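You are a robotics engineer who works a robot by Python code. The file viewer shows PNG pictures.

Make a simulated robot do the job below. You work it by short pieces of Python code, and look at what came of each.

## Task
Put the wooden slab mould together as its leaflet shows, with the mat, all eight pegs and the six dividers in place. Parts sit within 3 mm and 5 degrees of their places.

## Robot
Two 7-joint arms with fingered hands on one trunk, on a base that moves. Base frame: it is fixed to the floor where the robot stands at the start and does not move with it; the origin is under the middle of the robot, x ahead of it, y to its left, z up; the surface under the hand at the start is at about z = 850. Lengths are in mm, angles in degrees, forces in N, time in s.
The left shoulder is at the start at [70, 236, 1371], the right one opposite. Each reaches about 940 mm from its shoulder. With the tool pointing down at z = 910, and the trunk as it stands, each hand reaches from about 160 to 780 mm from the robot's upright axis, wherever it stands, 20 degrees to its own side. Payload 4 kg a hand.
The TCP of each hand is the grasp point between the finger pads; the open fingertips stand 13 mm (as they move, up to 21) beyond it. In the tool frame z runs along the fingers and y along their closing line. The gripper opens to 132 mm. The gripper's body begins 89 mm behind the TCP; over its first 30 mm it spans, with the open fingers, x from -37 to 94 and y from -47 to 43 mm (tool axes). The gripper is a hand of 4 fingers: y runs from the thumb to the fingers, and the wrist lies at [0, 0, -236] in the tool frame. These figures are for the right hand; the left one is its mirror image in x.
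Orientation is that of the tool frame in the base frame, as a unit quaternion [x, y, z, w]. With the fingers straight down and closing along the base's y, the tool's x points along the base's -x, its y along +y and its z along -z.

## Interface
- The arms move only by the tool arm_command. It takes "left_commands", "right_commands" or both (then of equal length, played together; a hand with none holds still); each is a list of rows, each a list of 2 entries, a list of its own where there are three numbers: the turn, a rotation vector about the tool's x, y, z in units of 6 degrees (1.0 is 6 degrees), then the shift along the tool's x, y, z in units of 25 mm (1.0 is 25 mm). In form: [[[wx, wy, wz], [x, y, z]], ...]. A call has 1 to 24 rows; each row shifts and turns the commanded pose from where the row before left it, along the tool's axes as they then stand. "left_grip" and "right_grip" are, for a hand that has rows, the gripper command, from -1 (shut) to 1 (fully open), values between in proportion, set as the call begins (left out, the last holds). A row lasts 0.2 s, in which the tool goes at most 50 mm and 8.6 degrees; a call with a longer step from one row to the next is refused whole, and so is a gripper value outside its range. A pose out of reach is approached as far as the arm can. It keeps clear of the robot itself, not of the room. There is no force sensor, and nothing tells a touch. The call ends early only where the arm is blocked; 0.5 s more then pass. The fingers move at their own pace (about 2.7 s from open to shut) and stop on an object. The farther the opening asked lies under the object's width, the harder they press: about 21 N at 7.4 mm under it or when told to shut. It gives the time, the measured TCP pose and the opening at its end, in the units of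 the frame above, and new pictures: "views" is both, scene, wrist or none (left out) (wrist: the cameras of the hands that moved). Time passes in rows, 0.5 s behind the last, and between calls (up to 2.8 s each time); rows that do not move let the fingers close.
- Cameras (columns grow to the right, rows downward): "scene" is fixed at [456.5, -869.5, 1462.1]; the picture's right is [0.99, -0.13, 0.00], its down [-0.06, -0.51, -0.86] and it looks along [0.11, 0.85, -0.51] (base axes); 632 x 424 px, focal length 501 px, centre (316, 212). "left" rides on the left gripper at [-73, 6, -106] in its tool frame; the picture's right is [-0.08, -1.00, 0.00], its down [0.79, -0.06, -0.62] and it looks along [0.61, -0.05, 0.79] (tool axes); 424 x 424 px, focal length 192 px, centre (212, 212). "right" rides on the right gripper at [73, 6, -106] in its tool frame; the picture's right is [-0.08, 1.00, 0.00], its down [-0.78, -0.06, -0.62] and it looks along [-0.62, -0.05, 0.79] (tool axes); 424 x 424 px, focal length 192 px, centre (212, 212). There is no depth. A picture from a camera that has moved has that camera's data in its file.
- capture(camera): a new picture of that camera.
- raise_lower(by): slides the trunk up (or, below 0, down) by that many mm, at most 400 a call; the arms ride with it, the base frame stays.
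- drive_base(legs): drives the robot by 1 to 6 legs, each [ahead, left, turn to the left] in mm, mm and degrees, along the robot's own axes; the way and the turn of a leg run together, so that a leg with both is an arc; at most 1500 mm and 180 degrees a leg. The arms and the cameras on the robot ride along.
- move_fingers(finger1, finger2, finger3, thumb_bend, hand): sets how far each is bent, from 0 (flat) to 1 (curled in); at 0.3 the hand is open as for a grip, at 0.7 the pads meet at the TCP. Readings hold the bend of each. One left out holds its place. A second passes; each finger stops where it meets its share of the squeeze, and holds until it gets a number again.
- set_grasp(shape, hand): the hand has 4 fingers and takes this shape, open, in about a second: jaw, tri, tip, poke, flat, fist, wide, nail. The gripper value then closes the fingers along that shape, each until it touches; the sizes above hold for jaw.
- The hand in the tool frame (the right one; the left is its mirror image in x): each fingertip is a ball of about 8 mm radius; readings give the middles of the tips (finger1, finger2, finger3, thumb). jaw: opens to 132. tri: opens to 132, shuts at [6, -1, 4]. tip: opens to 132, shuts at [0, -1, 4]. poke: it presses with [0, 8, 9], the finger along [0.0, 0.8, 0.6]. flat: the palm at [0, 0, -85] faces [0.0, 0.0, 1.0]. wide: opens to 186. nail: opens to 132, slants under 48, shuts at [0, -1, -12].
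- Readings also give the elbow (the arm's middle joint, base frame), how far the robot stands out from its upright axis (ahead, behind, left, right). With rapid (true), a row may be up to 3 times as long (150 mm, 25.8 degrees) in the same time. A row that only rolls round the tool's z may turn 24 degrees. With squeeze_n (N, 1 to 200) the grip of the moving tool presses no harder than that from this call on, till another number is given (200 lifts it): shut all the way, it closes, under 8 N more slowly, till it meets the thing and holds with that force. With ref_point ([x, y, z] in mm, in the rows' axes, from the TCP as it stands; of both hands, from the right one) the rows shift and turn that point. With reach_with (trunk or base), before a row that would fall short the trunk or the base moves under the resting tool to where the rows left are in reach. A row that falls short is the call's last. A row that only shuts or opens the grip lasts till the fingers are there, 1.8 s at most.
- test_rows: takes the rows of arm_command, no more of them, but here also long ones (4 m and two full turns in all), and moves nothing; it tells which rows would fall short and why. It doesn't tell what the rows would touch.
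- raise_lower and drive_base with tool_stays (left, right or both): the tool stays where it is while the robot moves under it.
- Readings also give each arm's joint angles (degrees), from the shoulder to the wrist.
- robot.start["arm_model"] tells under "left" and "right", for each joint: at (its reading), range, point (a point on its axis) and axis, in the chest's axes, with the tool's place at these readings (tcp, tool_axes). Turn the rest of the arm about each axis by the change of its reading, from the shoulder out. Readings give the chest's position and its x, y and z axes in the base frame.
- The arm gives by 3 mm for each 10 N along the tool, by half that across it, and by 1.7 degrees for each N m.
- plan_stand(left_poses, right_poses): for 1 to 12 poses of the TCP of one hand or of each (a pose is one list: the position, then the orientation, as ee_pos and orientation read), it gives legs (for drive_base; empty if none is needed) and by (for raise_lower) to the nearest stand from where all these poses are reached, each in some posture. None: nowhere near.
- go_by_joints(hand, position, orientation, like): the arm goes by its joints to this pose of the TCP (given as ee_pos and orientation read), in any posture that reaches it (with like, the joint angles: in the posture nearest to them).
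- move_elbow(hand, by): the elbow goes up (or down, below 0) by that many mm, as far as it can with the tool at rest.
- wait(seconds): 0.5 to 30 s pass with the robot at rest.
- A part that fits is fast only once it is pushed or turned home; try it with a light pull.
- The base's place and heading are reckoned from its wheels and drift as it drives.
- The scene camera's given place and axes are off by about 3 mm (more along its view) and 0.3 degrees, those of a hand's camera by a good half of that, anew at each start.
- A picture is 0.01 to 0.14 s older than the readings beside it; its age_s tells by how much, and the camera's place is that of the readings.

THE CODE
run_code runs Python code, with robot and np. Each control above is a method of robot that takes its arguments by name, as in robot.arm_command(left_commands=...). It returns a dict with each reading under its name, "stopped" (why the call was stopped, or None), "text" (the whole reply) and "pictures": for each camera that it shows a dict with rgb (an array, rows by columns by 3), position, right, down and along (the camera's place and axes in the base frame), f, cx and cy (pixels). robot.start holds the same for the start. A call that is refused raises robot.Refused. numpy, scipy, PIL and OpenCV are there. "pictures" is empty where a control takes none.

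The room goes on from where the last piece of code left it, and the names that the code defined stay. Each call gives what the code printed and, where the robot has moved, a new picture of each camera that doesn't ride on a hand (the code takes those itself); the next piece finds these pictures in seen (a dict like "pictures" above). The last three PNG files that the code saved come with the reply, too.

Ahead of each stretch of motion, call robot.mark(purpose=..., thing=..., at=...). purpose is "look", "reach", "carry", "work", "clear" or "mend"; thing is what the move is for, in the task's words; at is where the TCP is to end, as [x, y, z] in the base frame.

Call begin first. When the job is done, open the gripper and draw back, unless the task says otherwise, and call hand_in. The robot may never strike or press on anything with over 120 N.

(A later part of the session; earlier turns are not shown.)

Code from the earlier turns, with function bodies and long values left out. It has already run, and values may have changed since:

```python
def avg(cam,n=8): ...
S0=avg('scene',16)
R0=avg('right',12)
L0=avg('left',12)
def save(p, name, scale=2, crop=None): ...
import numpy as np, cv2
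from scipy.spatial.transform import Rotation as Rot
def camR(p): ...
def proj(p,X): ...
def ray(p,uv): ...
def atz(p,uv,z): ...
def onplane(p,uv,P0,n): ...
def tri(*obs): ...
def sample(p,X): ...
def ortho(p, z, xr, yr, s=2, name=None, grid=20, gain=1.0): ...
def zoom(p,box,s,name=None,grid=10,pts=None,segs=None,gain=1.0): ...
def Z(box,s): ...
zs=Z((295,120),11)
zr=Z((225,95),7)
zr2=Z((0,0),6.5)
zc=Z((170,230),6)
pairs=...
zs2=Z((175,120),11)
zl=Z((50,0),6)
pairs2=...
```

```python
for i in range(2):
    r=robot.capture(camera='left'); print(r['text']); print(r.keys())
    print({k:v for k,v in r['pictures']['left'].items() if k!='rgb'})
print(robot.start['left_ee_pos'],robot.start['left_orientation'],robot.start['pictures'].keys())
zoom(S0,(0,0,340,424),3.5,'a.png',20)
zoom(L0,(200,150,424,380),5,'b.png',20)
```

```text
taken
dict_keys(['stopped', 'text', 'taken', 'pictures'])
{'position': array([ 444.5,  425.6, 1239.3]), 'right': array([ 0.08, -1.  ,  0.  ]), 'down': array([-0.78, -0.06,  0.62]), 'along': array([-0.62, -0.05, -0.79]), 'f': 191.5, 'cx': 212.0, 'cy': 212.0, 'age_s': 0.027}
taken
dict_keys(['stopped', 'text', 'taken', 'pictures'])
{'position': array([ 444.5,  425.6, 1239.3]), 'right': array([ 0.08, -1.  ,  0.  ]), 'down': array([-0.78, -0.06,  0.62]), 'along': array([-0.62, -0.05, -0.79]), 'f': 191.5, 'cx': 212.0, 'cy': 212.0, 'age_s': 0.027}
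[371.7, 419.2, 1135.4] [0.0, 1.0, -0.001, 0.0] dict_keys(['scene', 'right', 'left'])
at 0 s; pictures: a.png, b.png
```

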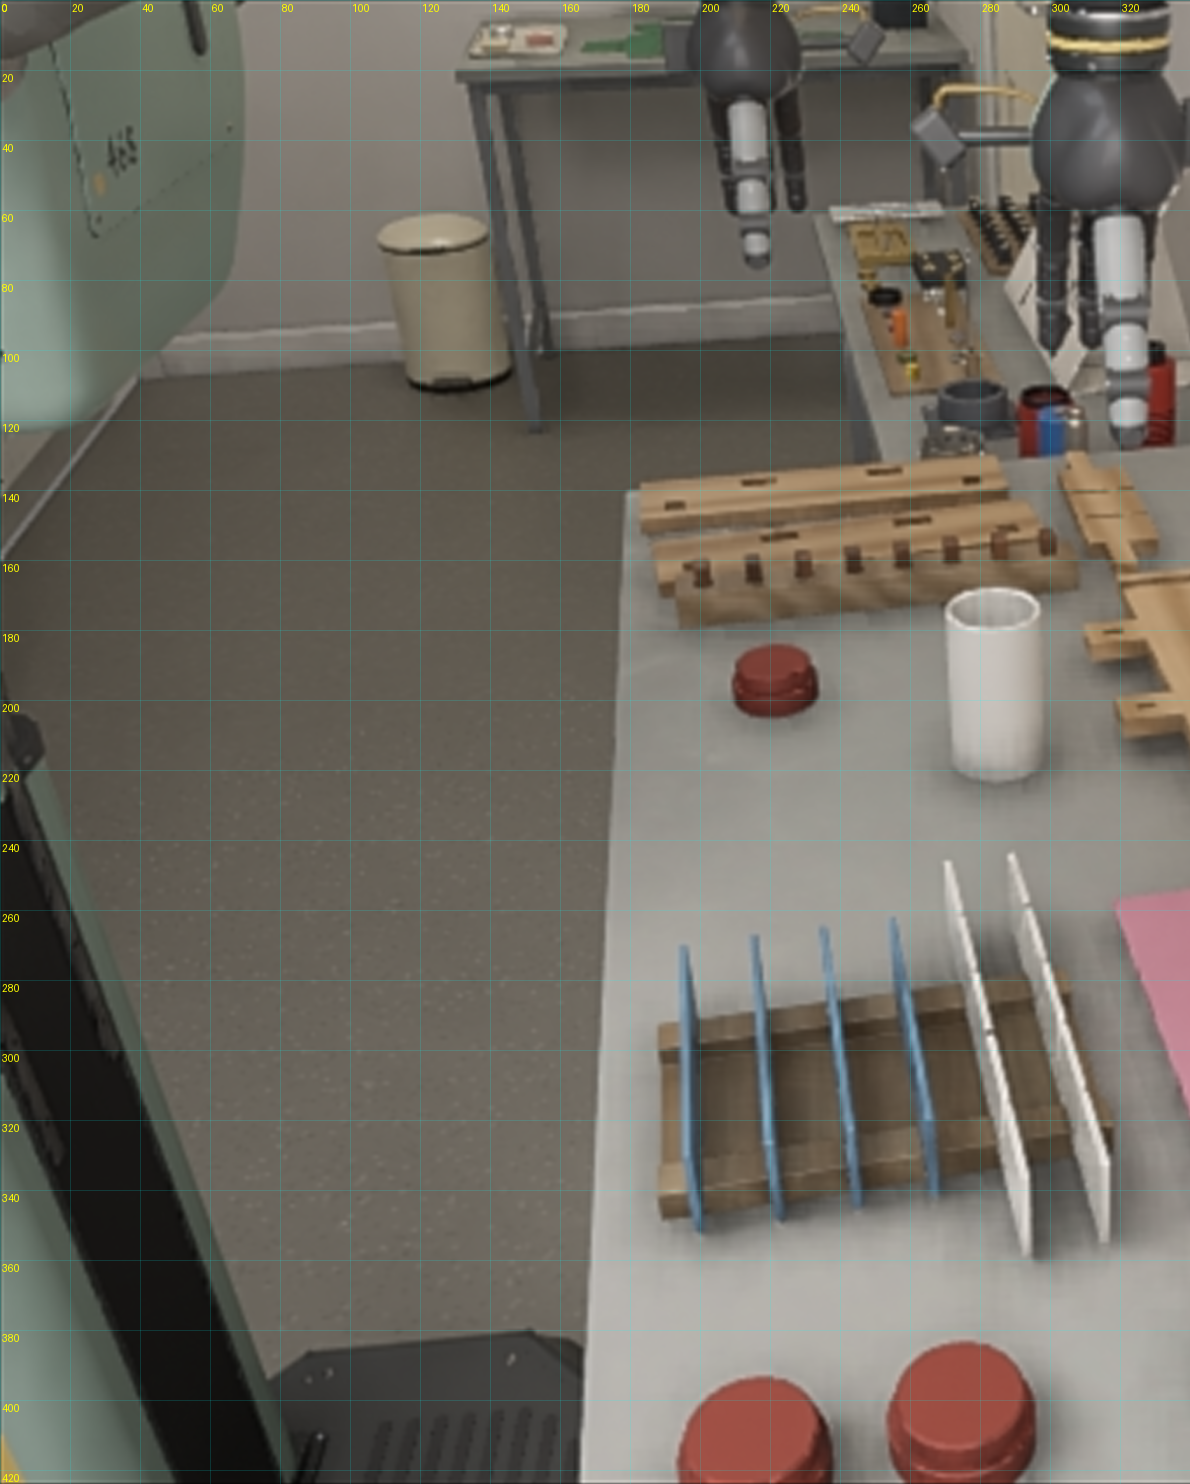

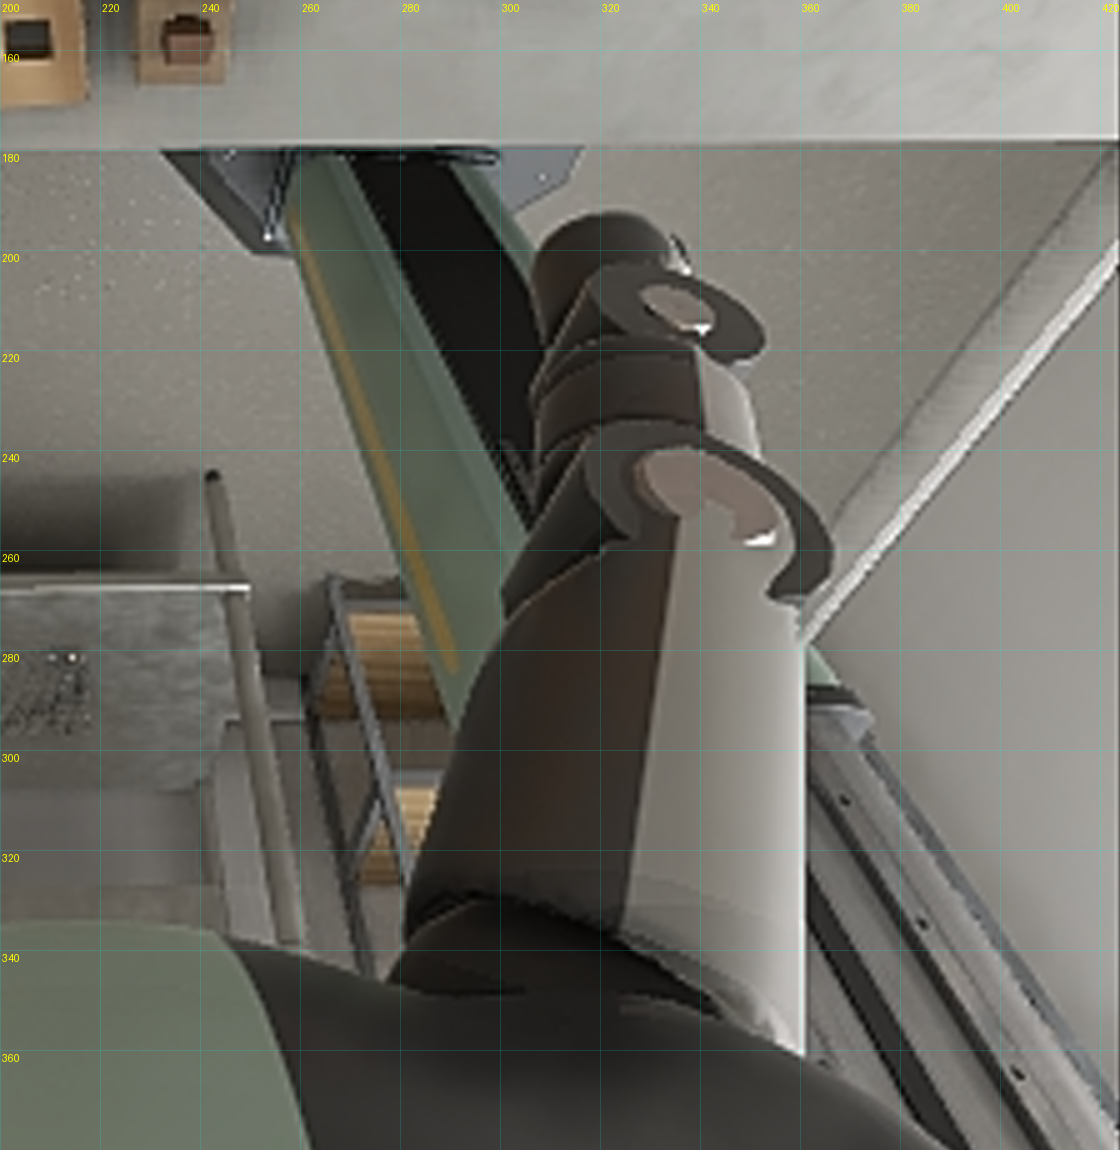

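```python
print('pipe top',tri((S0,(283.5,173.6)),(R0,(299.5,66))))
print('chest front',onplane(S0,(69,30),(0,0,0),(0,1,0)),onplane(S0,(66,80),(0,0,0),(0,1,0)),'bottom',onplane(S0,(20,122),(0,-100,0),(0,1,0)))
print('column',onplane(S0,(13,218),(0,60,0),(0,1,0)),onplane(S0,(76,395),(0,60,0),(0,1,0)))
for uv in [(386,124),(424,166)]: print('wall foot',atz(S0,uv,858))
for uv in [(196,248),(382,226),(424,221)]: print('wall foot R',atz(R0,uv,858))
for uv in [(179,140),(165.5,420)]: print('edge',atz(S0,uv,858))
print(robot.start['pictures']['left']['position'],robot.start['pictures']['right']['position'])
lib2=r'''
from scipy.optimize import least_squares
AM=robot.start['arm_model']
def fk(h,q):
    m=AM[h]; R=np.eye(3); t=np.zeros(3); pts=[]
    for i in range(7):
        a=np.array(m['axis'][i]); p=np.array(m['point'][i]); pts.append(R@p+t)
        Ri=Rot.from_rotvec(a/np.linalg.norm(a)*np.radians(q[i]-m['at'][i])).as_matrix()
        t=R@(p-Ri@p)+t; R=R@Ri
    return R@np.array(m['tcp'])+t, R@np.array(m['tool_axes']).T, np.array(pts)
def ik(h,P,Rm,chest,q0=None,yaw=0,w=0.02,mar=3):
    m=AM[h]; rg=np.array(m['range']); C=Rot.from_euler('z',yaw,degrees=True).as_matrix()
    Pc=C.T@(np.array(P,float)-chest); Rc=C.T@Rm
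    q0=np.array(m['at'] if q0 is None else q0,float); q0=np.clip(q0,rg[:,0]+mar+.1,rg[:,1]-mar-.1)
    def f(q):
        p,R,_=fk(h,q)
        return np.r_[p-Pc,300*Rot.from_matrix(R@Rc.T).as_rotvec(),w*(q-q0)]
    s=least_squares(f,q0,bounds=(rg[:,0]+mar,rg[:,1]-mar),max_nfev=60)
    return s.x,np.linalg.norm(s.fun[:6])
def frame(z,y):
    z=np.array(z,float); z/=np.linalg.norm(z); y=np.array(y,float); y-=z*(y@z); y/=np.linalg.norm(y)
    return np.array([np.cross(y,z),y,z]).T
def down(a):
    # fingers straight down, tool y at heading a (deg from base x)
    return frame([0,0,-1],[np.cos(np.radians(a)),np.sin(np.radians(a)),0])
def Rz(a): return Rot.from_euler('z',a,degrees=True).as_matrix()
def Rx(a): return Rot.from_euler('x',a,degrees=True).as_matrix()
def Ry(a): return Rot.from_euler('y',a,degrees=True).as_matrix()
def quat(R): return Rot.from_matrix(R).as_quat().tolist()
'''
open('lib2.py','w').write(lib2); exec(lib2)
print(fk('left',AM['left']['at'])[:2])
```

```text
pipe top (array([508.43, 123.87, 971.82]), [0.96, 2.23])
chest front [ 174.03    0.   1305.5 ] [ 150.42    0.   1227.01] bottom [ 104.59 -100.   1193.31]
column [-38.72  60.   938.19] [-40.84  60.   411.17]
wall foot [890.61 685.29 858.  ]
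wall foot [915.86 352.78 858.  ]
wall foot R [947.25 -65.64 858.  ]
wall foot R [896.11 471.27 858.  ]
wall foot R [885.75 578.61 858.  ]
edge [216.68 631.   858.  ]
edge [ 305.92 -394.89  858.  ]
[ 444.5  425.6 1239.3] [ 494.5   19.6 1260.3]
(array([ 363.9,  415.7, -232.1]), array([[-1.  ,  0.  ,  0.01],
       [ 0.  ,  1.  ,  0.  ],
       [-0.01,  0.  , -1.  ]]))
at 0 s; pictures: none, as the robot has not moved
```

```python
TH=4.9; C0=np.array([702,197,857.])
def M(u,v,z): return C0+Rz(TH)@np.array([u,v,z],float)
HL=frame([0,-1,0],[0,0,-1])
poses={'left':{
 'end1':([633,540,868],down(3)),'end2':([795,550,868],down(13)),
 'sideB':([465,470,868],down(99)),'sideA':([445,578,868],down(95)),
 'peg1':([307,366,897],down(95)),'peg8':([567,389,897],down(95)),
 'peg1r':([307,366,897],down(-85)),'peg8r':([567,389,897],down(-85)),
 'hNR':(M(-101,-54,36),Rz(TH)@Ry(-10)@down(90)),'hFR':(M(101,-54,36),Rz(TH)@Ry(10)@down(-90)),'hFRc':(M(99,-124,76),down(95)),'hFRcr':(M(99,-124,76),down(-85)),
 'hand':([590,280,1050],Rz(TH)@HL)},
'right':{
 'endR':(M(0,-124,66),down(95)),'endL':(M(0,124,66),down(-85)),'endL2':(M(0,124,66),down(95)),
 'mat':([650,-170,872],down(5)),'matp':(M(0,0,28),down(5)),
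 'sideN':(M(-128,0,66),down(5)),'sideF':(M(128,0,66),down(5)),'sideFr':(M(128,0,66),down(185)),
 'blue1':([335,-195,897],down(5)),'white2':([517,-180,897],down(5)),
 'bluep':(M(0,70,66),down(95)),'hand':([540,280,1080],down(95))}}
rng=np.random.default_rng(0)
def best(h,P,Rm,chest,yaw,n=5):
    rg=np.array(AM[h]['range']); out=[]
    for i in range(n):
        q0=AM[h]['at'] if i==0 else rg[:,0]+(0.2+0.6*rng.random(7))*(rg[:,1]-rg[:,0])
        q,e=ik(h,P,Rm,chest,q0,yaw,w=0.005); out.append((e,q))
        if e<1: break
    return min(out,key=lambda t:t[0])
import time
for st in [(120,190,1370),(150,170,1330),(170,160,1370)]:
    t=time.time(); print(st)
    for h in poses:
        print(' ',h,{k:round(best(h,P,Rm,np.array(st,float),TH)[0]) for k,(P,Rm) in poses[h].items()})
    print(time.time()-t)
```

```text
(120, 190, 1370)
  left {'end1': 0, 'end2': 0, 'sideB': 0, 'sideA': 0, 'peg1': 5, 'peg8': 1, 'peg1r': 5, 'peg8r': 1, 'hNR': 0, 'hFR': 78, 'hFRc': 70, 'hFRcr': 69, 'hand': 0}
  right {'endR': 0, 'endL': 0, 'endL2': 0, 'mat': 0, 'matp': 0, 'sideN': 0, 'sideF': 0, 'sideFr': 0, 'blue1': 0, 'white2': 0, 'bluep': 0, 'hand': 0}
2.5516955852508545
(150, 170, 1330)
  left {'end1': 0, 'end2': 0, 'sideB': 0, 'sideA': 0, 'peg1': 53, 'peg8': 0, 'peg1r': 53, 'peg8r': 0, 'hNR': 0, 'hFR': 26, 'hFRc': 49, 'hFRcr': 46, 'hand': 0}
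  right {'endR': 0, 'endL': 0, 'endL2': 0, 'mat': 0, 'matp': 0, 'sideN': 28, 'sideF': 0, 'sideFr': 0, 'blue1': 27, 'white2': 0, 'bluep': 0, 'hand': 0}
2.6189913749694824
(170, 160, 1370)
  left {'end1': 0, 'end2': 0, 'sideB': 0, 'sideA': 0, 'peg1': 30, 'peg8': 0, 'peg1r': 30, 'peg8r': 0, 'hNR': 0, 'hFR': 16, 'hFRc': 32, 'hFRcr': 31, 'hand': 0}
  right {'endR': 0, 'endL': 0, 'endL2': 0, 'mat': 0, 'matp': 0, 'sideN': 18, 'sideF': 0, 'sideFr': 0, 'blue1': 9, 'white2': 0, 'bluep': 0, 'hand': 0}
2.5515196323394775
at 0 s; pictures: none, as the robot has not moved
```

```python
for zc in [1460,1400,1340,1280]:
    print('chest z',zc)
    for y in [450,300,150,0,-150]:
        row=[]
        for x in [100,150,200,250,300,400,550,600,650,700,750]:
            q,e=best('left',[x,y,897],down(95),np.array([0,0,zc],float),0,n=3); row.append(int(round(e)))
        print('  y',y,row)
```

```text
chest z 1460
Traceback (most recent call last):
  File "code11", line 7, in <module>
    q,e=best('left',[x,y,897],down(95),np.array([0,0,zc],float),0,n=3); row.append(int(round(e)))
                                                                                       ~~~~~^^^
TypeError: type numpy.ndarray doesn't define __round__ method
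at 0 s; pictures: none, as the robot has not moved
```

```python
xs=[100,150,200,250,300,400,550,600,650,700,750]; print(xs)
for zc in [1460,1400,1340,1280]:
    print('chest z',zc)
    for y in [450,300,150,0,-150]:
        row=[]
        for x in xs:
            e,q=best('left',[x,y,897],down(95),np.array([0,0,zc],float),0,n=3); row.append(int(round(e)))
        print('  y',y,row)
```

```text
[100, 150, 200, 250, 300, 400, 550, 600, 650, 700, 750]
chest z 1460
  y 450 [0, 0, 0, 0, 0, 0, 0, 0, 0, 31, 66]
  y 300 [0, 0, 0, 0, 0, 0, 0, 0, 0, 7, 236]
  y 150 [0, 0, 0, 0, 0, 0, 0, 0, 0, 8, 45]
  y 0 [0, 0, 0, 0, 0, 0, 0, 0, 0, 46, 86]
  y -150 [0, 0, 0, 0, 0, 0, 18, 39, 64, 392, 135]
chest z 1400
  y 450 [0, 0, 0, 0, 0, 0, 0, 0, 0, 10, 46]
  y 300 [10, 0, 0, 0, 0, 0, 0, 0, 0, 0, 23]
  y 150 [10, 0, 0, 0, 0, 0, 0, 0, 0, 10, 25]
  y 0 [0, 3, 0, 0, 0, 0, 0, 0, 0, 15, 50]
  y -150 [0, 0, 0, 0, 0, 261, 21, 32, 52, 77, 106]
chest z 1340
  y 450 [0, 0, 0, 0, 0, 0, 0, 0, 0, 112, 31]
  y 300 [64, 50, 29, 2, 0, 0, 3, 0, 0, 0, 8]
  y 150 [59, 45, 25, 0, 14, 23, 0, 0, 0, 0, 9]
  y 0 [14, 0, 17, 0, 23, 20, 0, 0, 0, 0, 35]
  y -150 [25, 27, 9, 18, 14, 0, 30, 35, 49, 69, 95]
chest z 1280
  y 450 [22, 11, 0, 0, 0, 0, 0, 0, 0, 12, 19]
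  y 300 [111, 92, 66, 36, 5, 0, 0, 25, 0, 0, 0]
  y 150 [103, 86, 79, 62, 0, 38, 0, 24, 0, 0, 26]
  y 0 [55, 0, 131, 58, 0, 60, 25, 1, 0, 0, 23]
  y -150 [64, 33, 60, 0, 0, 0, 7, 28, 51, 67, 89]
at 0 s; pictures: none, as the robot has not moved
```

```python
for uv in [(88,386),(151,380),(166,385)]:
    print(uv,[onplane(S0,uv,(0,y,0),(0,1,0)) for y in (220,260,299)])
for uv in [(232,180),(250,200),(257,201),(316,180),(314,186),(303,192)]:
    print(uv,[atz(L0,uv,z) for z in (100,200,300)])
zoom(S0,(220,40,320,150),10,'a.png',20,gain=1.4)
zoom(S0,(60,350,200,424),10,'b.png',20,gain=2)
zoom(L0,(0,0,140,200),6,'c.png',20,gain=1.3)
r=robot.plan_stand(left_poses=[[795,550,868]+quat(down(13)),list(M(99,124,76))+quat(down(95))],right_poses=[list(M(99,-124,76))+quat(down(95)),[335,-195,897]+quat(down(5))])
print(r)
```

```text
(88, 386) [array([-84.73, 220.  , 263.33]), array([-104.6 ,  260.  ,  219.32]), array([-123.97,  299.  ,  176.41])]
(151, 380) [array([ 96.42, 220.  , 262.63]), array([ 83.2 , 260.  , 218.59]), array([ 70.31, 299.  , 175.66])]
(166, 385) [array([136.15, 220.  , 234.82]), array([124.39, 260.  , 189.77]), array([112.92, 299.  , 145.83])]
(232, 180) [array([-166.74,  240.53,  100.  ]), array([-113.09,  256.78,  200.  ]), array([-59.44, 273.02, 300.  ])]
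(250, 200) [array([-317.87,   87.89,  100.  ]), array([-250.96,  117.53,  200.  ]), array([-184.04,  147.17,  300.  ])]
(257, 201) [array([-322.71,   35.51,  100.  ]), array([-255.37,   69.75,  200.  ]), array([-188.03,  103.99,  300.  ])]
(316, 180) [array([-123.87, -320.9 ,  100.  ]), array([ -73.98, -255.37,  200.  ]), array([ -24.1 , -189.85,  300.  ])]
(314, 186) [array([-169.81, -326.3 ,  100.  ]), array([-115.89, -260.3 ,  200.  ]), array([ -61.97, -194.3 ,  300.  ])]
(303, 192) [array([-222.63, -268.97,  100.  ]), array([-164.07, -208.01,  200.  ]), array([-105.52, -147.04,  300.  ])]
{'stopped': None, 'text': 'legs: [[225.0, 225.0, 0.0], [0.0, 0.0, -15.0]]\nby: 0.0', 'legs': [[225.0, 225.0, 0.0], [0.0, 0.0, -15.0]], 'by': 0.0, 'pictures': {}}
at 0 s; pictures: scene, a.png, b.png, c.png
```

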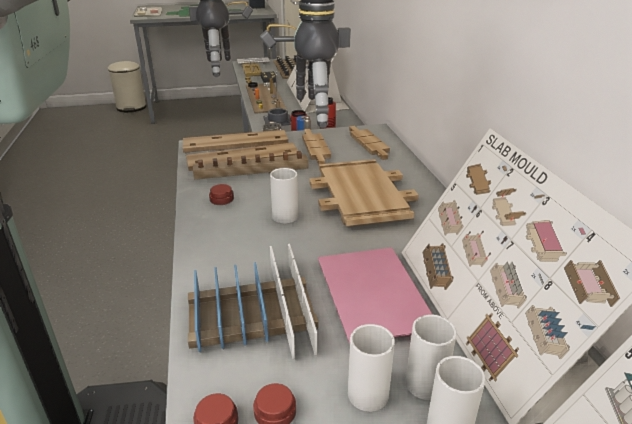

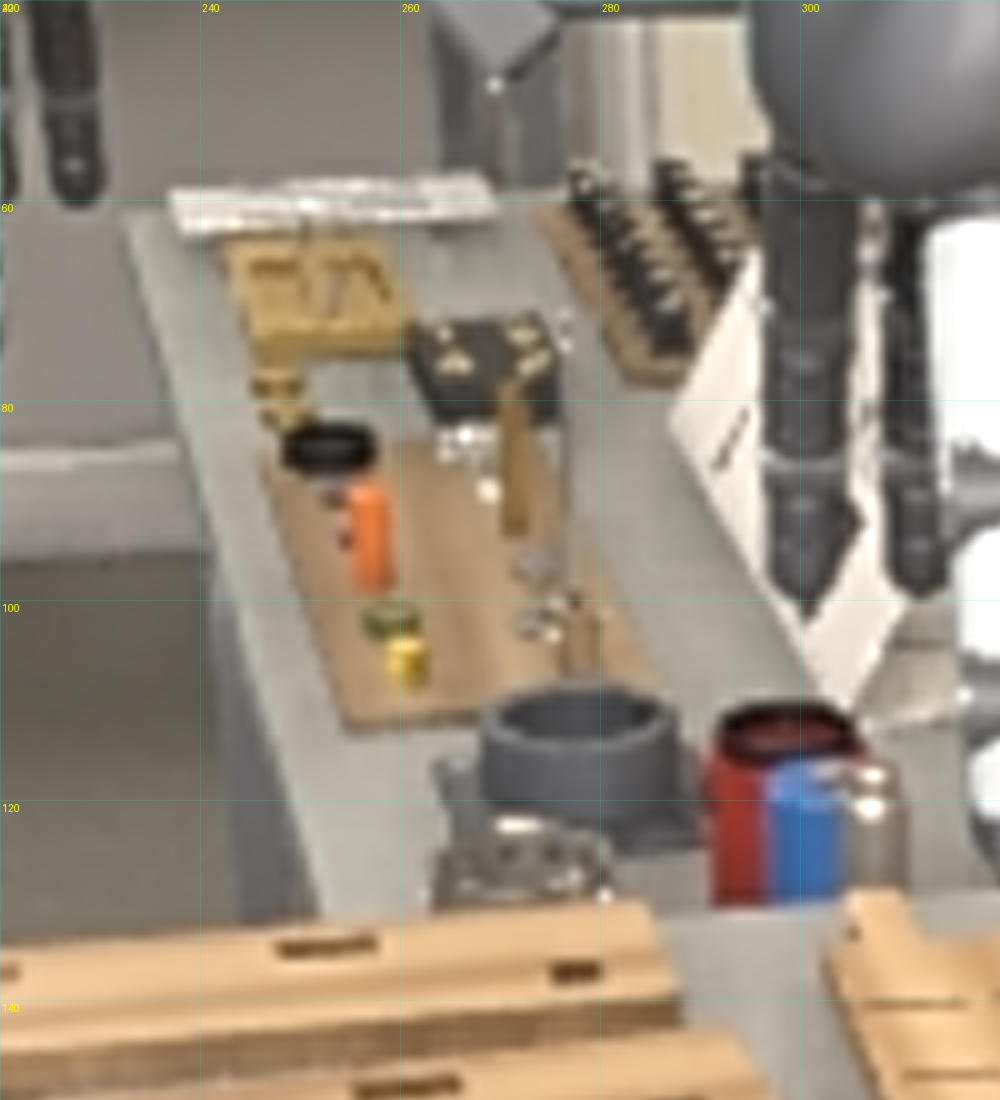

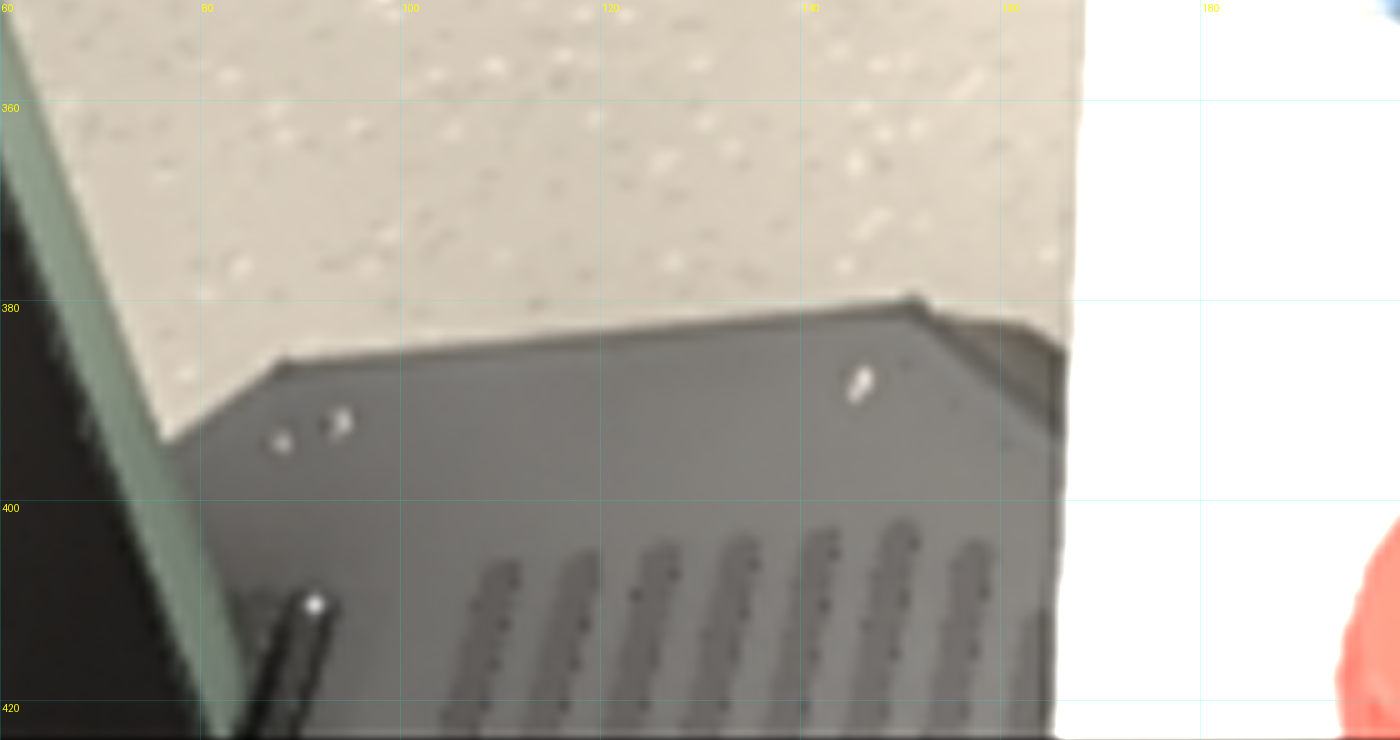

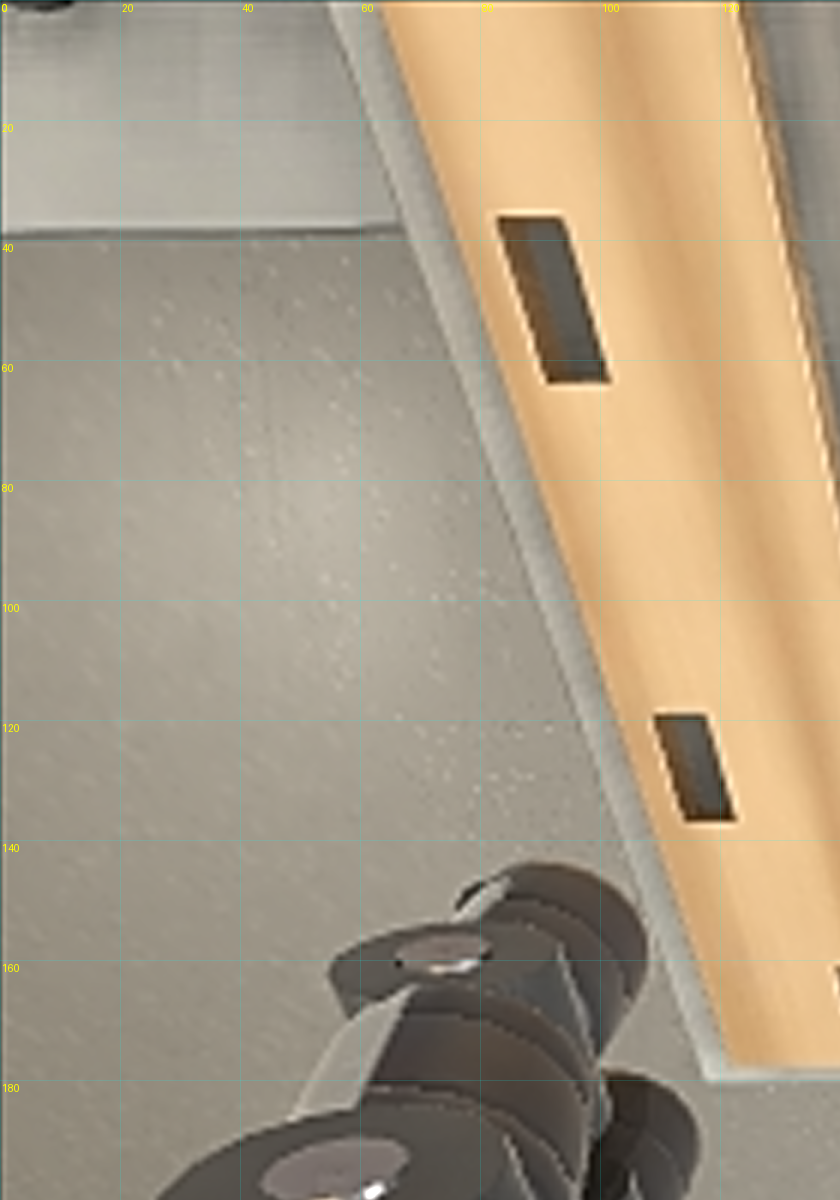

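```python
lib3=r'''
from scipy.spatial.transform import Slerp
from scipy.ndimage import gaussian_filter1d
def upd(r):
    for k,v in r.items():
        if k not in ('pictures','text'): ST[k]=v
    return r
def meas(h): return np.array(ST[h+'_ee_pos'],float), Rot.from_quat(ST[h+'_orientation']).as_matrix()
def sync(hs=('left','right')):
    for h in hs: CMD[h]=meas(h)
def dense(start,wps,round_mm=25):
    # dense path through waypoints; corners rounded
    Ps=[np.array(start[0],float)]; Rs=[start[1]]
    for P,R in wps:
        P=np.array(P,float); R=Rs[-1] if R is None else R
        P0,R0=Ps[-1],Rs[-1]; w=Rot.from_matrix(R0.T@R).as_rotvec()
        n=max(1,int(np.ceil(max(np.linalg.norm(P-P0),np.degrees(np.linalg.norm(w))*5.8)/1.0)))
        for k in range(1,n+1):
            Ps.append(P0+(P-P0)*k/n); Rs.append(R0@Rot.from_rotvec(w*k/n).as_matrix())
    Ps=np.array(Ps); Q=Rot.from_matrix(np.array(Rs)).as_quat()
    for i in range(1,len(Q)):
        if Q[i]@Q[i-1]<0: Q[i]*=-1
    if round_mm and len(wps)>1 and len(Ps)>8:
        m=min(len(Ps)-1,int(round_mm*2))
        def sm(A):
            B=np.vstack([2*A[0]-A[m:0:-1],A,2*A[-1]-A[-2:-m-2:-1]])
            return gaussian_filter1d(B,min(round_mm/2,m/4),axis=0,mode='nearest')[m:m+len(A)]
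        P2=sm(Ps); Q2=sm(Q); P2[0]=Ps[0]; P2[-1]=Ps[-1]; Q2[0]=Q[0]; Q2[-1]=Q[-1]; Ps,Q=P2,Q2
    Rr=Rot.from_quat(Q)
    ds=np.maximum(np.linalg.norm(np.diff(Ps,axis=0),axis=1),np.degrees((Rr[:-1].inv()*Rr[1:]).magnitude())*5.8)+1e-9
    return Ps,Rr,np.r_[0,np.cumsum(ds)]
def profile(n):
    v=np.ones(n)
    if n>=6: v[0]=v[-1]=0.4; v[1]=v[-2]=0.8
    elif n>=3: v[0]=v[-1]=0.6
    return np.cumsum(v)/v.sum()
def nrows(L,step):
    n=1
    while np.diff(np.r_[0,profile(n)]).max()*L>step: n+=1
    return n
def plan(h,wps,n=None,step=46,round_mm=25,start=None):
    start=CMD[h] if start is None else start
    Ps,Rr,s=dense(start,wps,round_mm)
    if n is None: n=nrows(s[-1],step)
    ss=np.clip(profile(n)*s[-1],0,s[-1]); sl=Slerp(s,Rr)
    poses=[(np.array([np.interp(t,s,Ps[:,i]) for i in range(3)]),sl([t])[0].as_matrix()) for t in ss]
    return poses
def torows(start,poses):
    rows=[]; P0,R0=start
    for P,R in poses:
        rows.append([(np.degrees(Rot.from_matrix(R0.T@R).as_rotvec())/6).tolist(),(R0.T@(P-P0)/25).tolist()]); P0,R0=P,R
    return rows
def err(h):
    P,R=meas(h); Pc,Rc=CMD[h]
    return P-Pc,np.degrees(Rot.from_matrix(R@Rc.T).as_rotvec())
def report(hs=('left','right')):
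    for h in hs:
        e,w=err(h)
        print(h,'pos',meas(h)[0],'err',e,'rot',w,'w',ST[h+'_gripper_width'],'q',np.round(ST[h+'_joint angles']).astype(int).tolist())
def move(left=None,right=None,lg=None,rg=None,step=46,n=None,round_mm=25,test=False,hold=0,quiet=False,**kw):
    W={h:w for h,w in (('left',left),('right',right)) if w is not None}
    if n is None: n=max(len(plan(h,w,None,step,round_mm)) for h,w in W.items())
    PS={h:plan(h,w,n,step,round_mm) for h,w in W.items()}
    for h in PS: PS[h]+= [PS[h][-1]]*hold
    n+=hold
    if test:
        k=int(np.ceil(n/24)); args={}
        for h in PS:
            ps=PS[h][k-1::k]
            if n%k: ps=ps+[PS[h][-1]]
            args[h+'_commands']=torows(CMD[h],ps)
        r=robot.test_rows(**args); print(n,'rows:',r['text']); return PS
    k=int(np.ceil(n/24)); cuts=np.linspace(0,n,k+1).round().astype(int)
    for a,b in zip(cuts[:-1],cuts[1:]):
        args=dict(kw)
        for h in PS: args[h+'_commands']=torows(CMD[h],PS[h][a:b])
        if a==0 and lg is not None: args['left_grip']=float(lg)
        if a==0 and rg is not None: args['right_grip']=float(rg)
        r=upd(robot.arm_command(**args))
        for h in PS: CMD[h]=PS[h][b-1]
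        LOG.append((dict(ST),{h:CMD[h] for h in CMD}))
        if r['stopped']:
            print('STOPPED',r['stopped']); print(r['text']); break
    if not quiet: report(W.keys())
    return r
def gv(w): return float(np.clip(w/66-1,-1,1))
def grip(h,w,**kw):
    r=upd(robot.arm_command(**{h+'_commands':[[[0,0,0],[0,0,0]]],h+'_grip':gv(w)},**kw))
    if r['stopped']: print('STOPPED',r['stopped'])
    report([h]); print('  tips',ST[h+'_fingertips']); return r
def shot(cam,n=6):
    acc=0
    for i in range(n):
        p=robot.capture(camera=cam)['pictures'][cam]; acc=acc+p['rgb'].astype(np.float32)
    p=dict(p); p['rgb']=acc/n; p['cam']=cam; p['st']=dict(ST); p['cmd']=dict(CMD)
    p['raw']=(p['position'].copy(),camR(p)); p['id']=len(PICS); PICS.append(p)
    if 'applycal' in globals(): applycal(p)
    return p
'''
open('lib3.py','w').write(lib3); exec(lib3)
ST={}; CMD={}; LOG=[]; PICS=[]
upd(robot.start); sync()
S0=shot('scene',12); R0=shot('right',8); L0=shot('left',8)
robot.mark(purpose='reach',thing='end board of the slab mould',at=[562,619,1135])
r=upd(robot.drive_base(legs=[[190,200,0]])); print(r['text']); sync()
S1=shot('scene',12); R1=shot('right',8); L1=shot('left',8)
for p in (L0,L1,R0,R1):
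    h=p['cam']; P=np.array(p['st'][h+'_ee_pos']); R=Rot.from_quat(p['st'][h+'_orientation']).as_matrix()
    print(h,R.T@(p['position']-P),np.degrees(Rot.from_matrix(R.T@camR(p)).as_rotvec()))
save(L1,'a.png',2.5); save(R1,'b.png',2.5)
```

```text
t: 2.5
left_ee_pos: [560.7, 623.4, 1132.7]
left_orientation: [-0.003, 1.0, -0.001, -0.001]
left_gripper_width: 131.8
left_shape: jaw
left_bend: [0.3, 0.3, 0.3, 0.3]
left_fingertips: [[-24.1, 73.6, 4.9], [0.4, 73.7, 5.0], [23.3, 73.6, 4.4], [0.3, -76.3, 3.7]]
left_joint angles: [-7.2, 115.4, 6.4, 128.9, -72.4, 18.3, -135.2]
left_elbow: [311.6, 752.6, 1517.7]
right_ee_pos: [761.1, 217.2, 1155.0]
right_orientation: [-0.002, 1.0, -0.002, -0.002]
right_gripper_width: 131.9
right_shape: jaw
right_bend: [0.3, 0.3, 0.3, 0.3]
right_fingertips: [[23.0, 73.8, 4.7], [-0.4, 73.5, 4.6], [-23.3, 74.2, 4.9], [0.1, -74.7, 4.1]]
right_joint angles: [109.9, 3.3, -103.7, 73.7, -83.8, 22.4, 69.3]
right_elbow: [588.8, -22.1, 1482.6]
trunk travel left (down, up): [-850.0, 90.0]
robot x, y, heading: [190.9, 200.1, 0.4]
stands out: [621.0, 288.0, 636.0, 298.0]
chest position: [195.9, 205.5, 1371.6]
chest axes: [[1.0, 0.0044, -0.0038], [-0.0044, 1.0, -0.0025], [0.0038, 0.0026, 1.0]]
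left [ -72.8     6.19 -103.91] [-28.96  31.38 -90.58]
left [ -73.62    4.85 -105.96] [-29.05  31.33 -90.49]
right [  75.12    6.74 -105.26] [-29.13 -31.2   90.52]
right [  73.61    4.67 -106.03] [-29.01 -31.26  90.68]
at 3 s; pictures: scene, a.png, b.png
```

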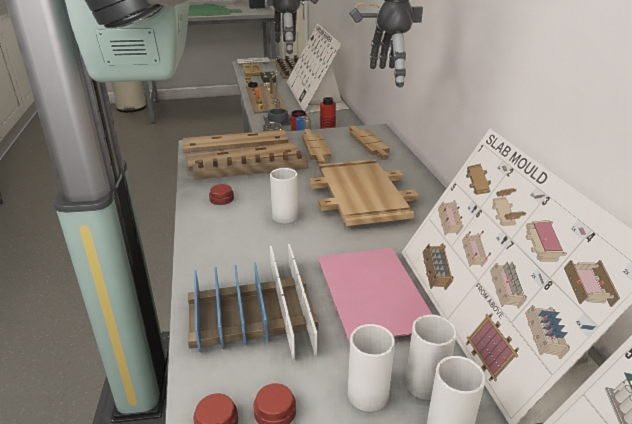

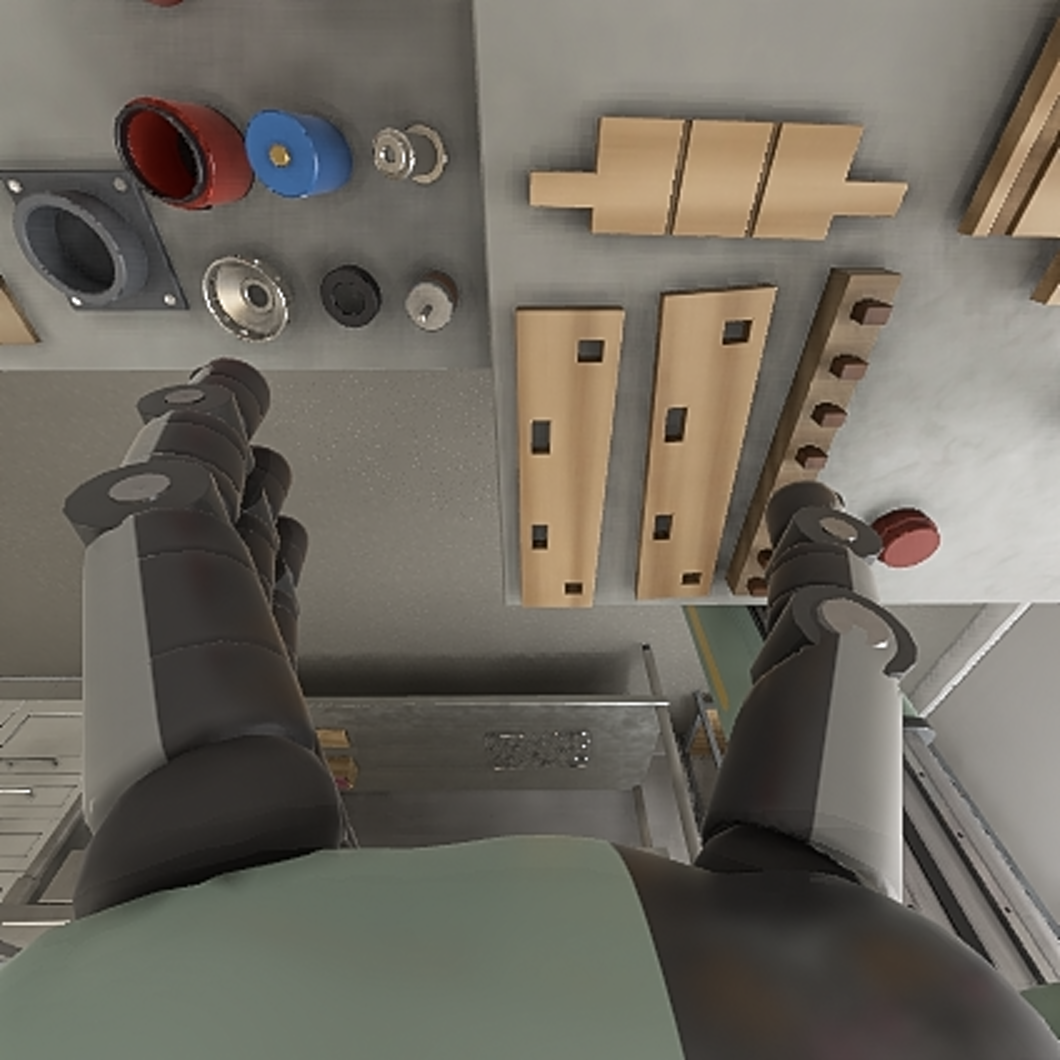

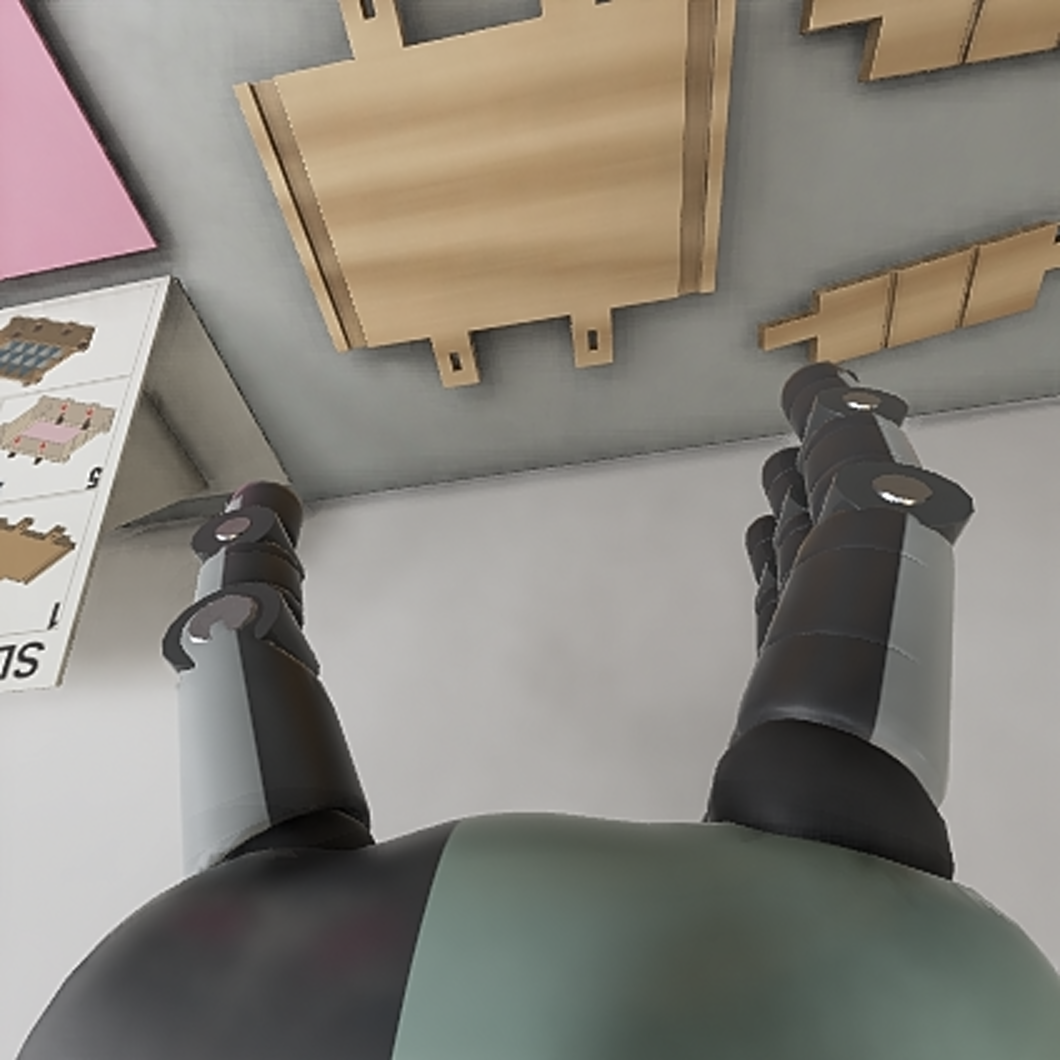

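```python
for a,b in ((L0,R0),(L1,R1)):
    Ra,Rb=camR(a),camR(b); print(a['position'],b['position'],Ra.T@(b['position']-a['position']),np.degrees(Rot.from_matrix(Ra.T@Rb).as_rotvec()))
    print(np.degrees(Rot.from_matrix(Ra).as_rotvec()),np.degrees(Rot.from_matrix(Rb).as_rotvec()))
zoom(L1,(195,20,424,255),6,'a.png')
zoom(R1,(80,0,310,170),6.5,'b.png')
zoom(R1,(290,0,424,160),8,'c.png')
```

```text
[ 444.5  425.6 1239.3] [ 494.5   19.6 1260.3] [408.71  -2.12 -26.93] [   0.28  105.61 -134.62]
[ 108.67 -100.63  -34.66] [108.86 100.72  34.76]
[ 634.5  628.9 1238.5] [ 687.9  222.  1261.3] [409.94  -1.92 -29.69] [  -0.05  105.54 -134.57]
[ 108.8  -100.29  -34.75] [108.72 100.98  34.51]
at 3 s; pictures: a.png, b.png, c.png
```

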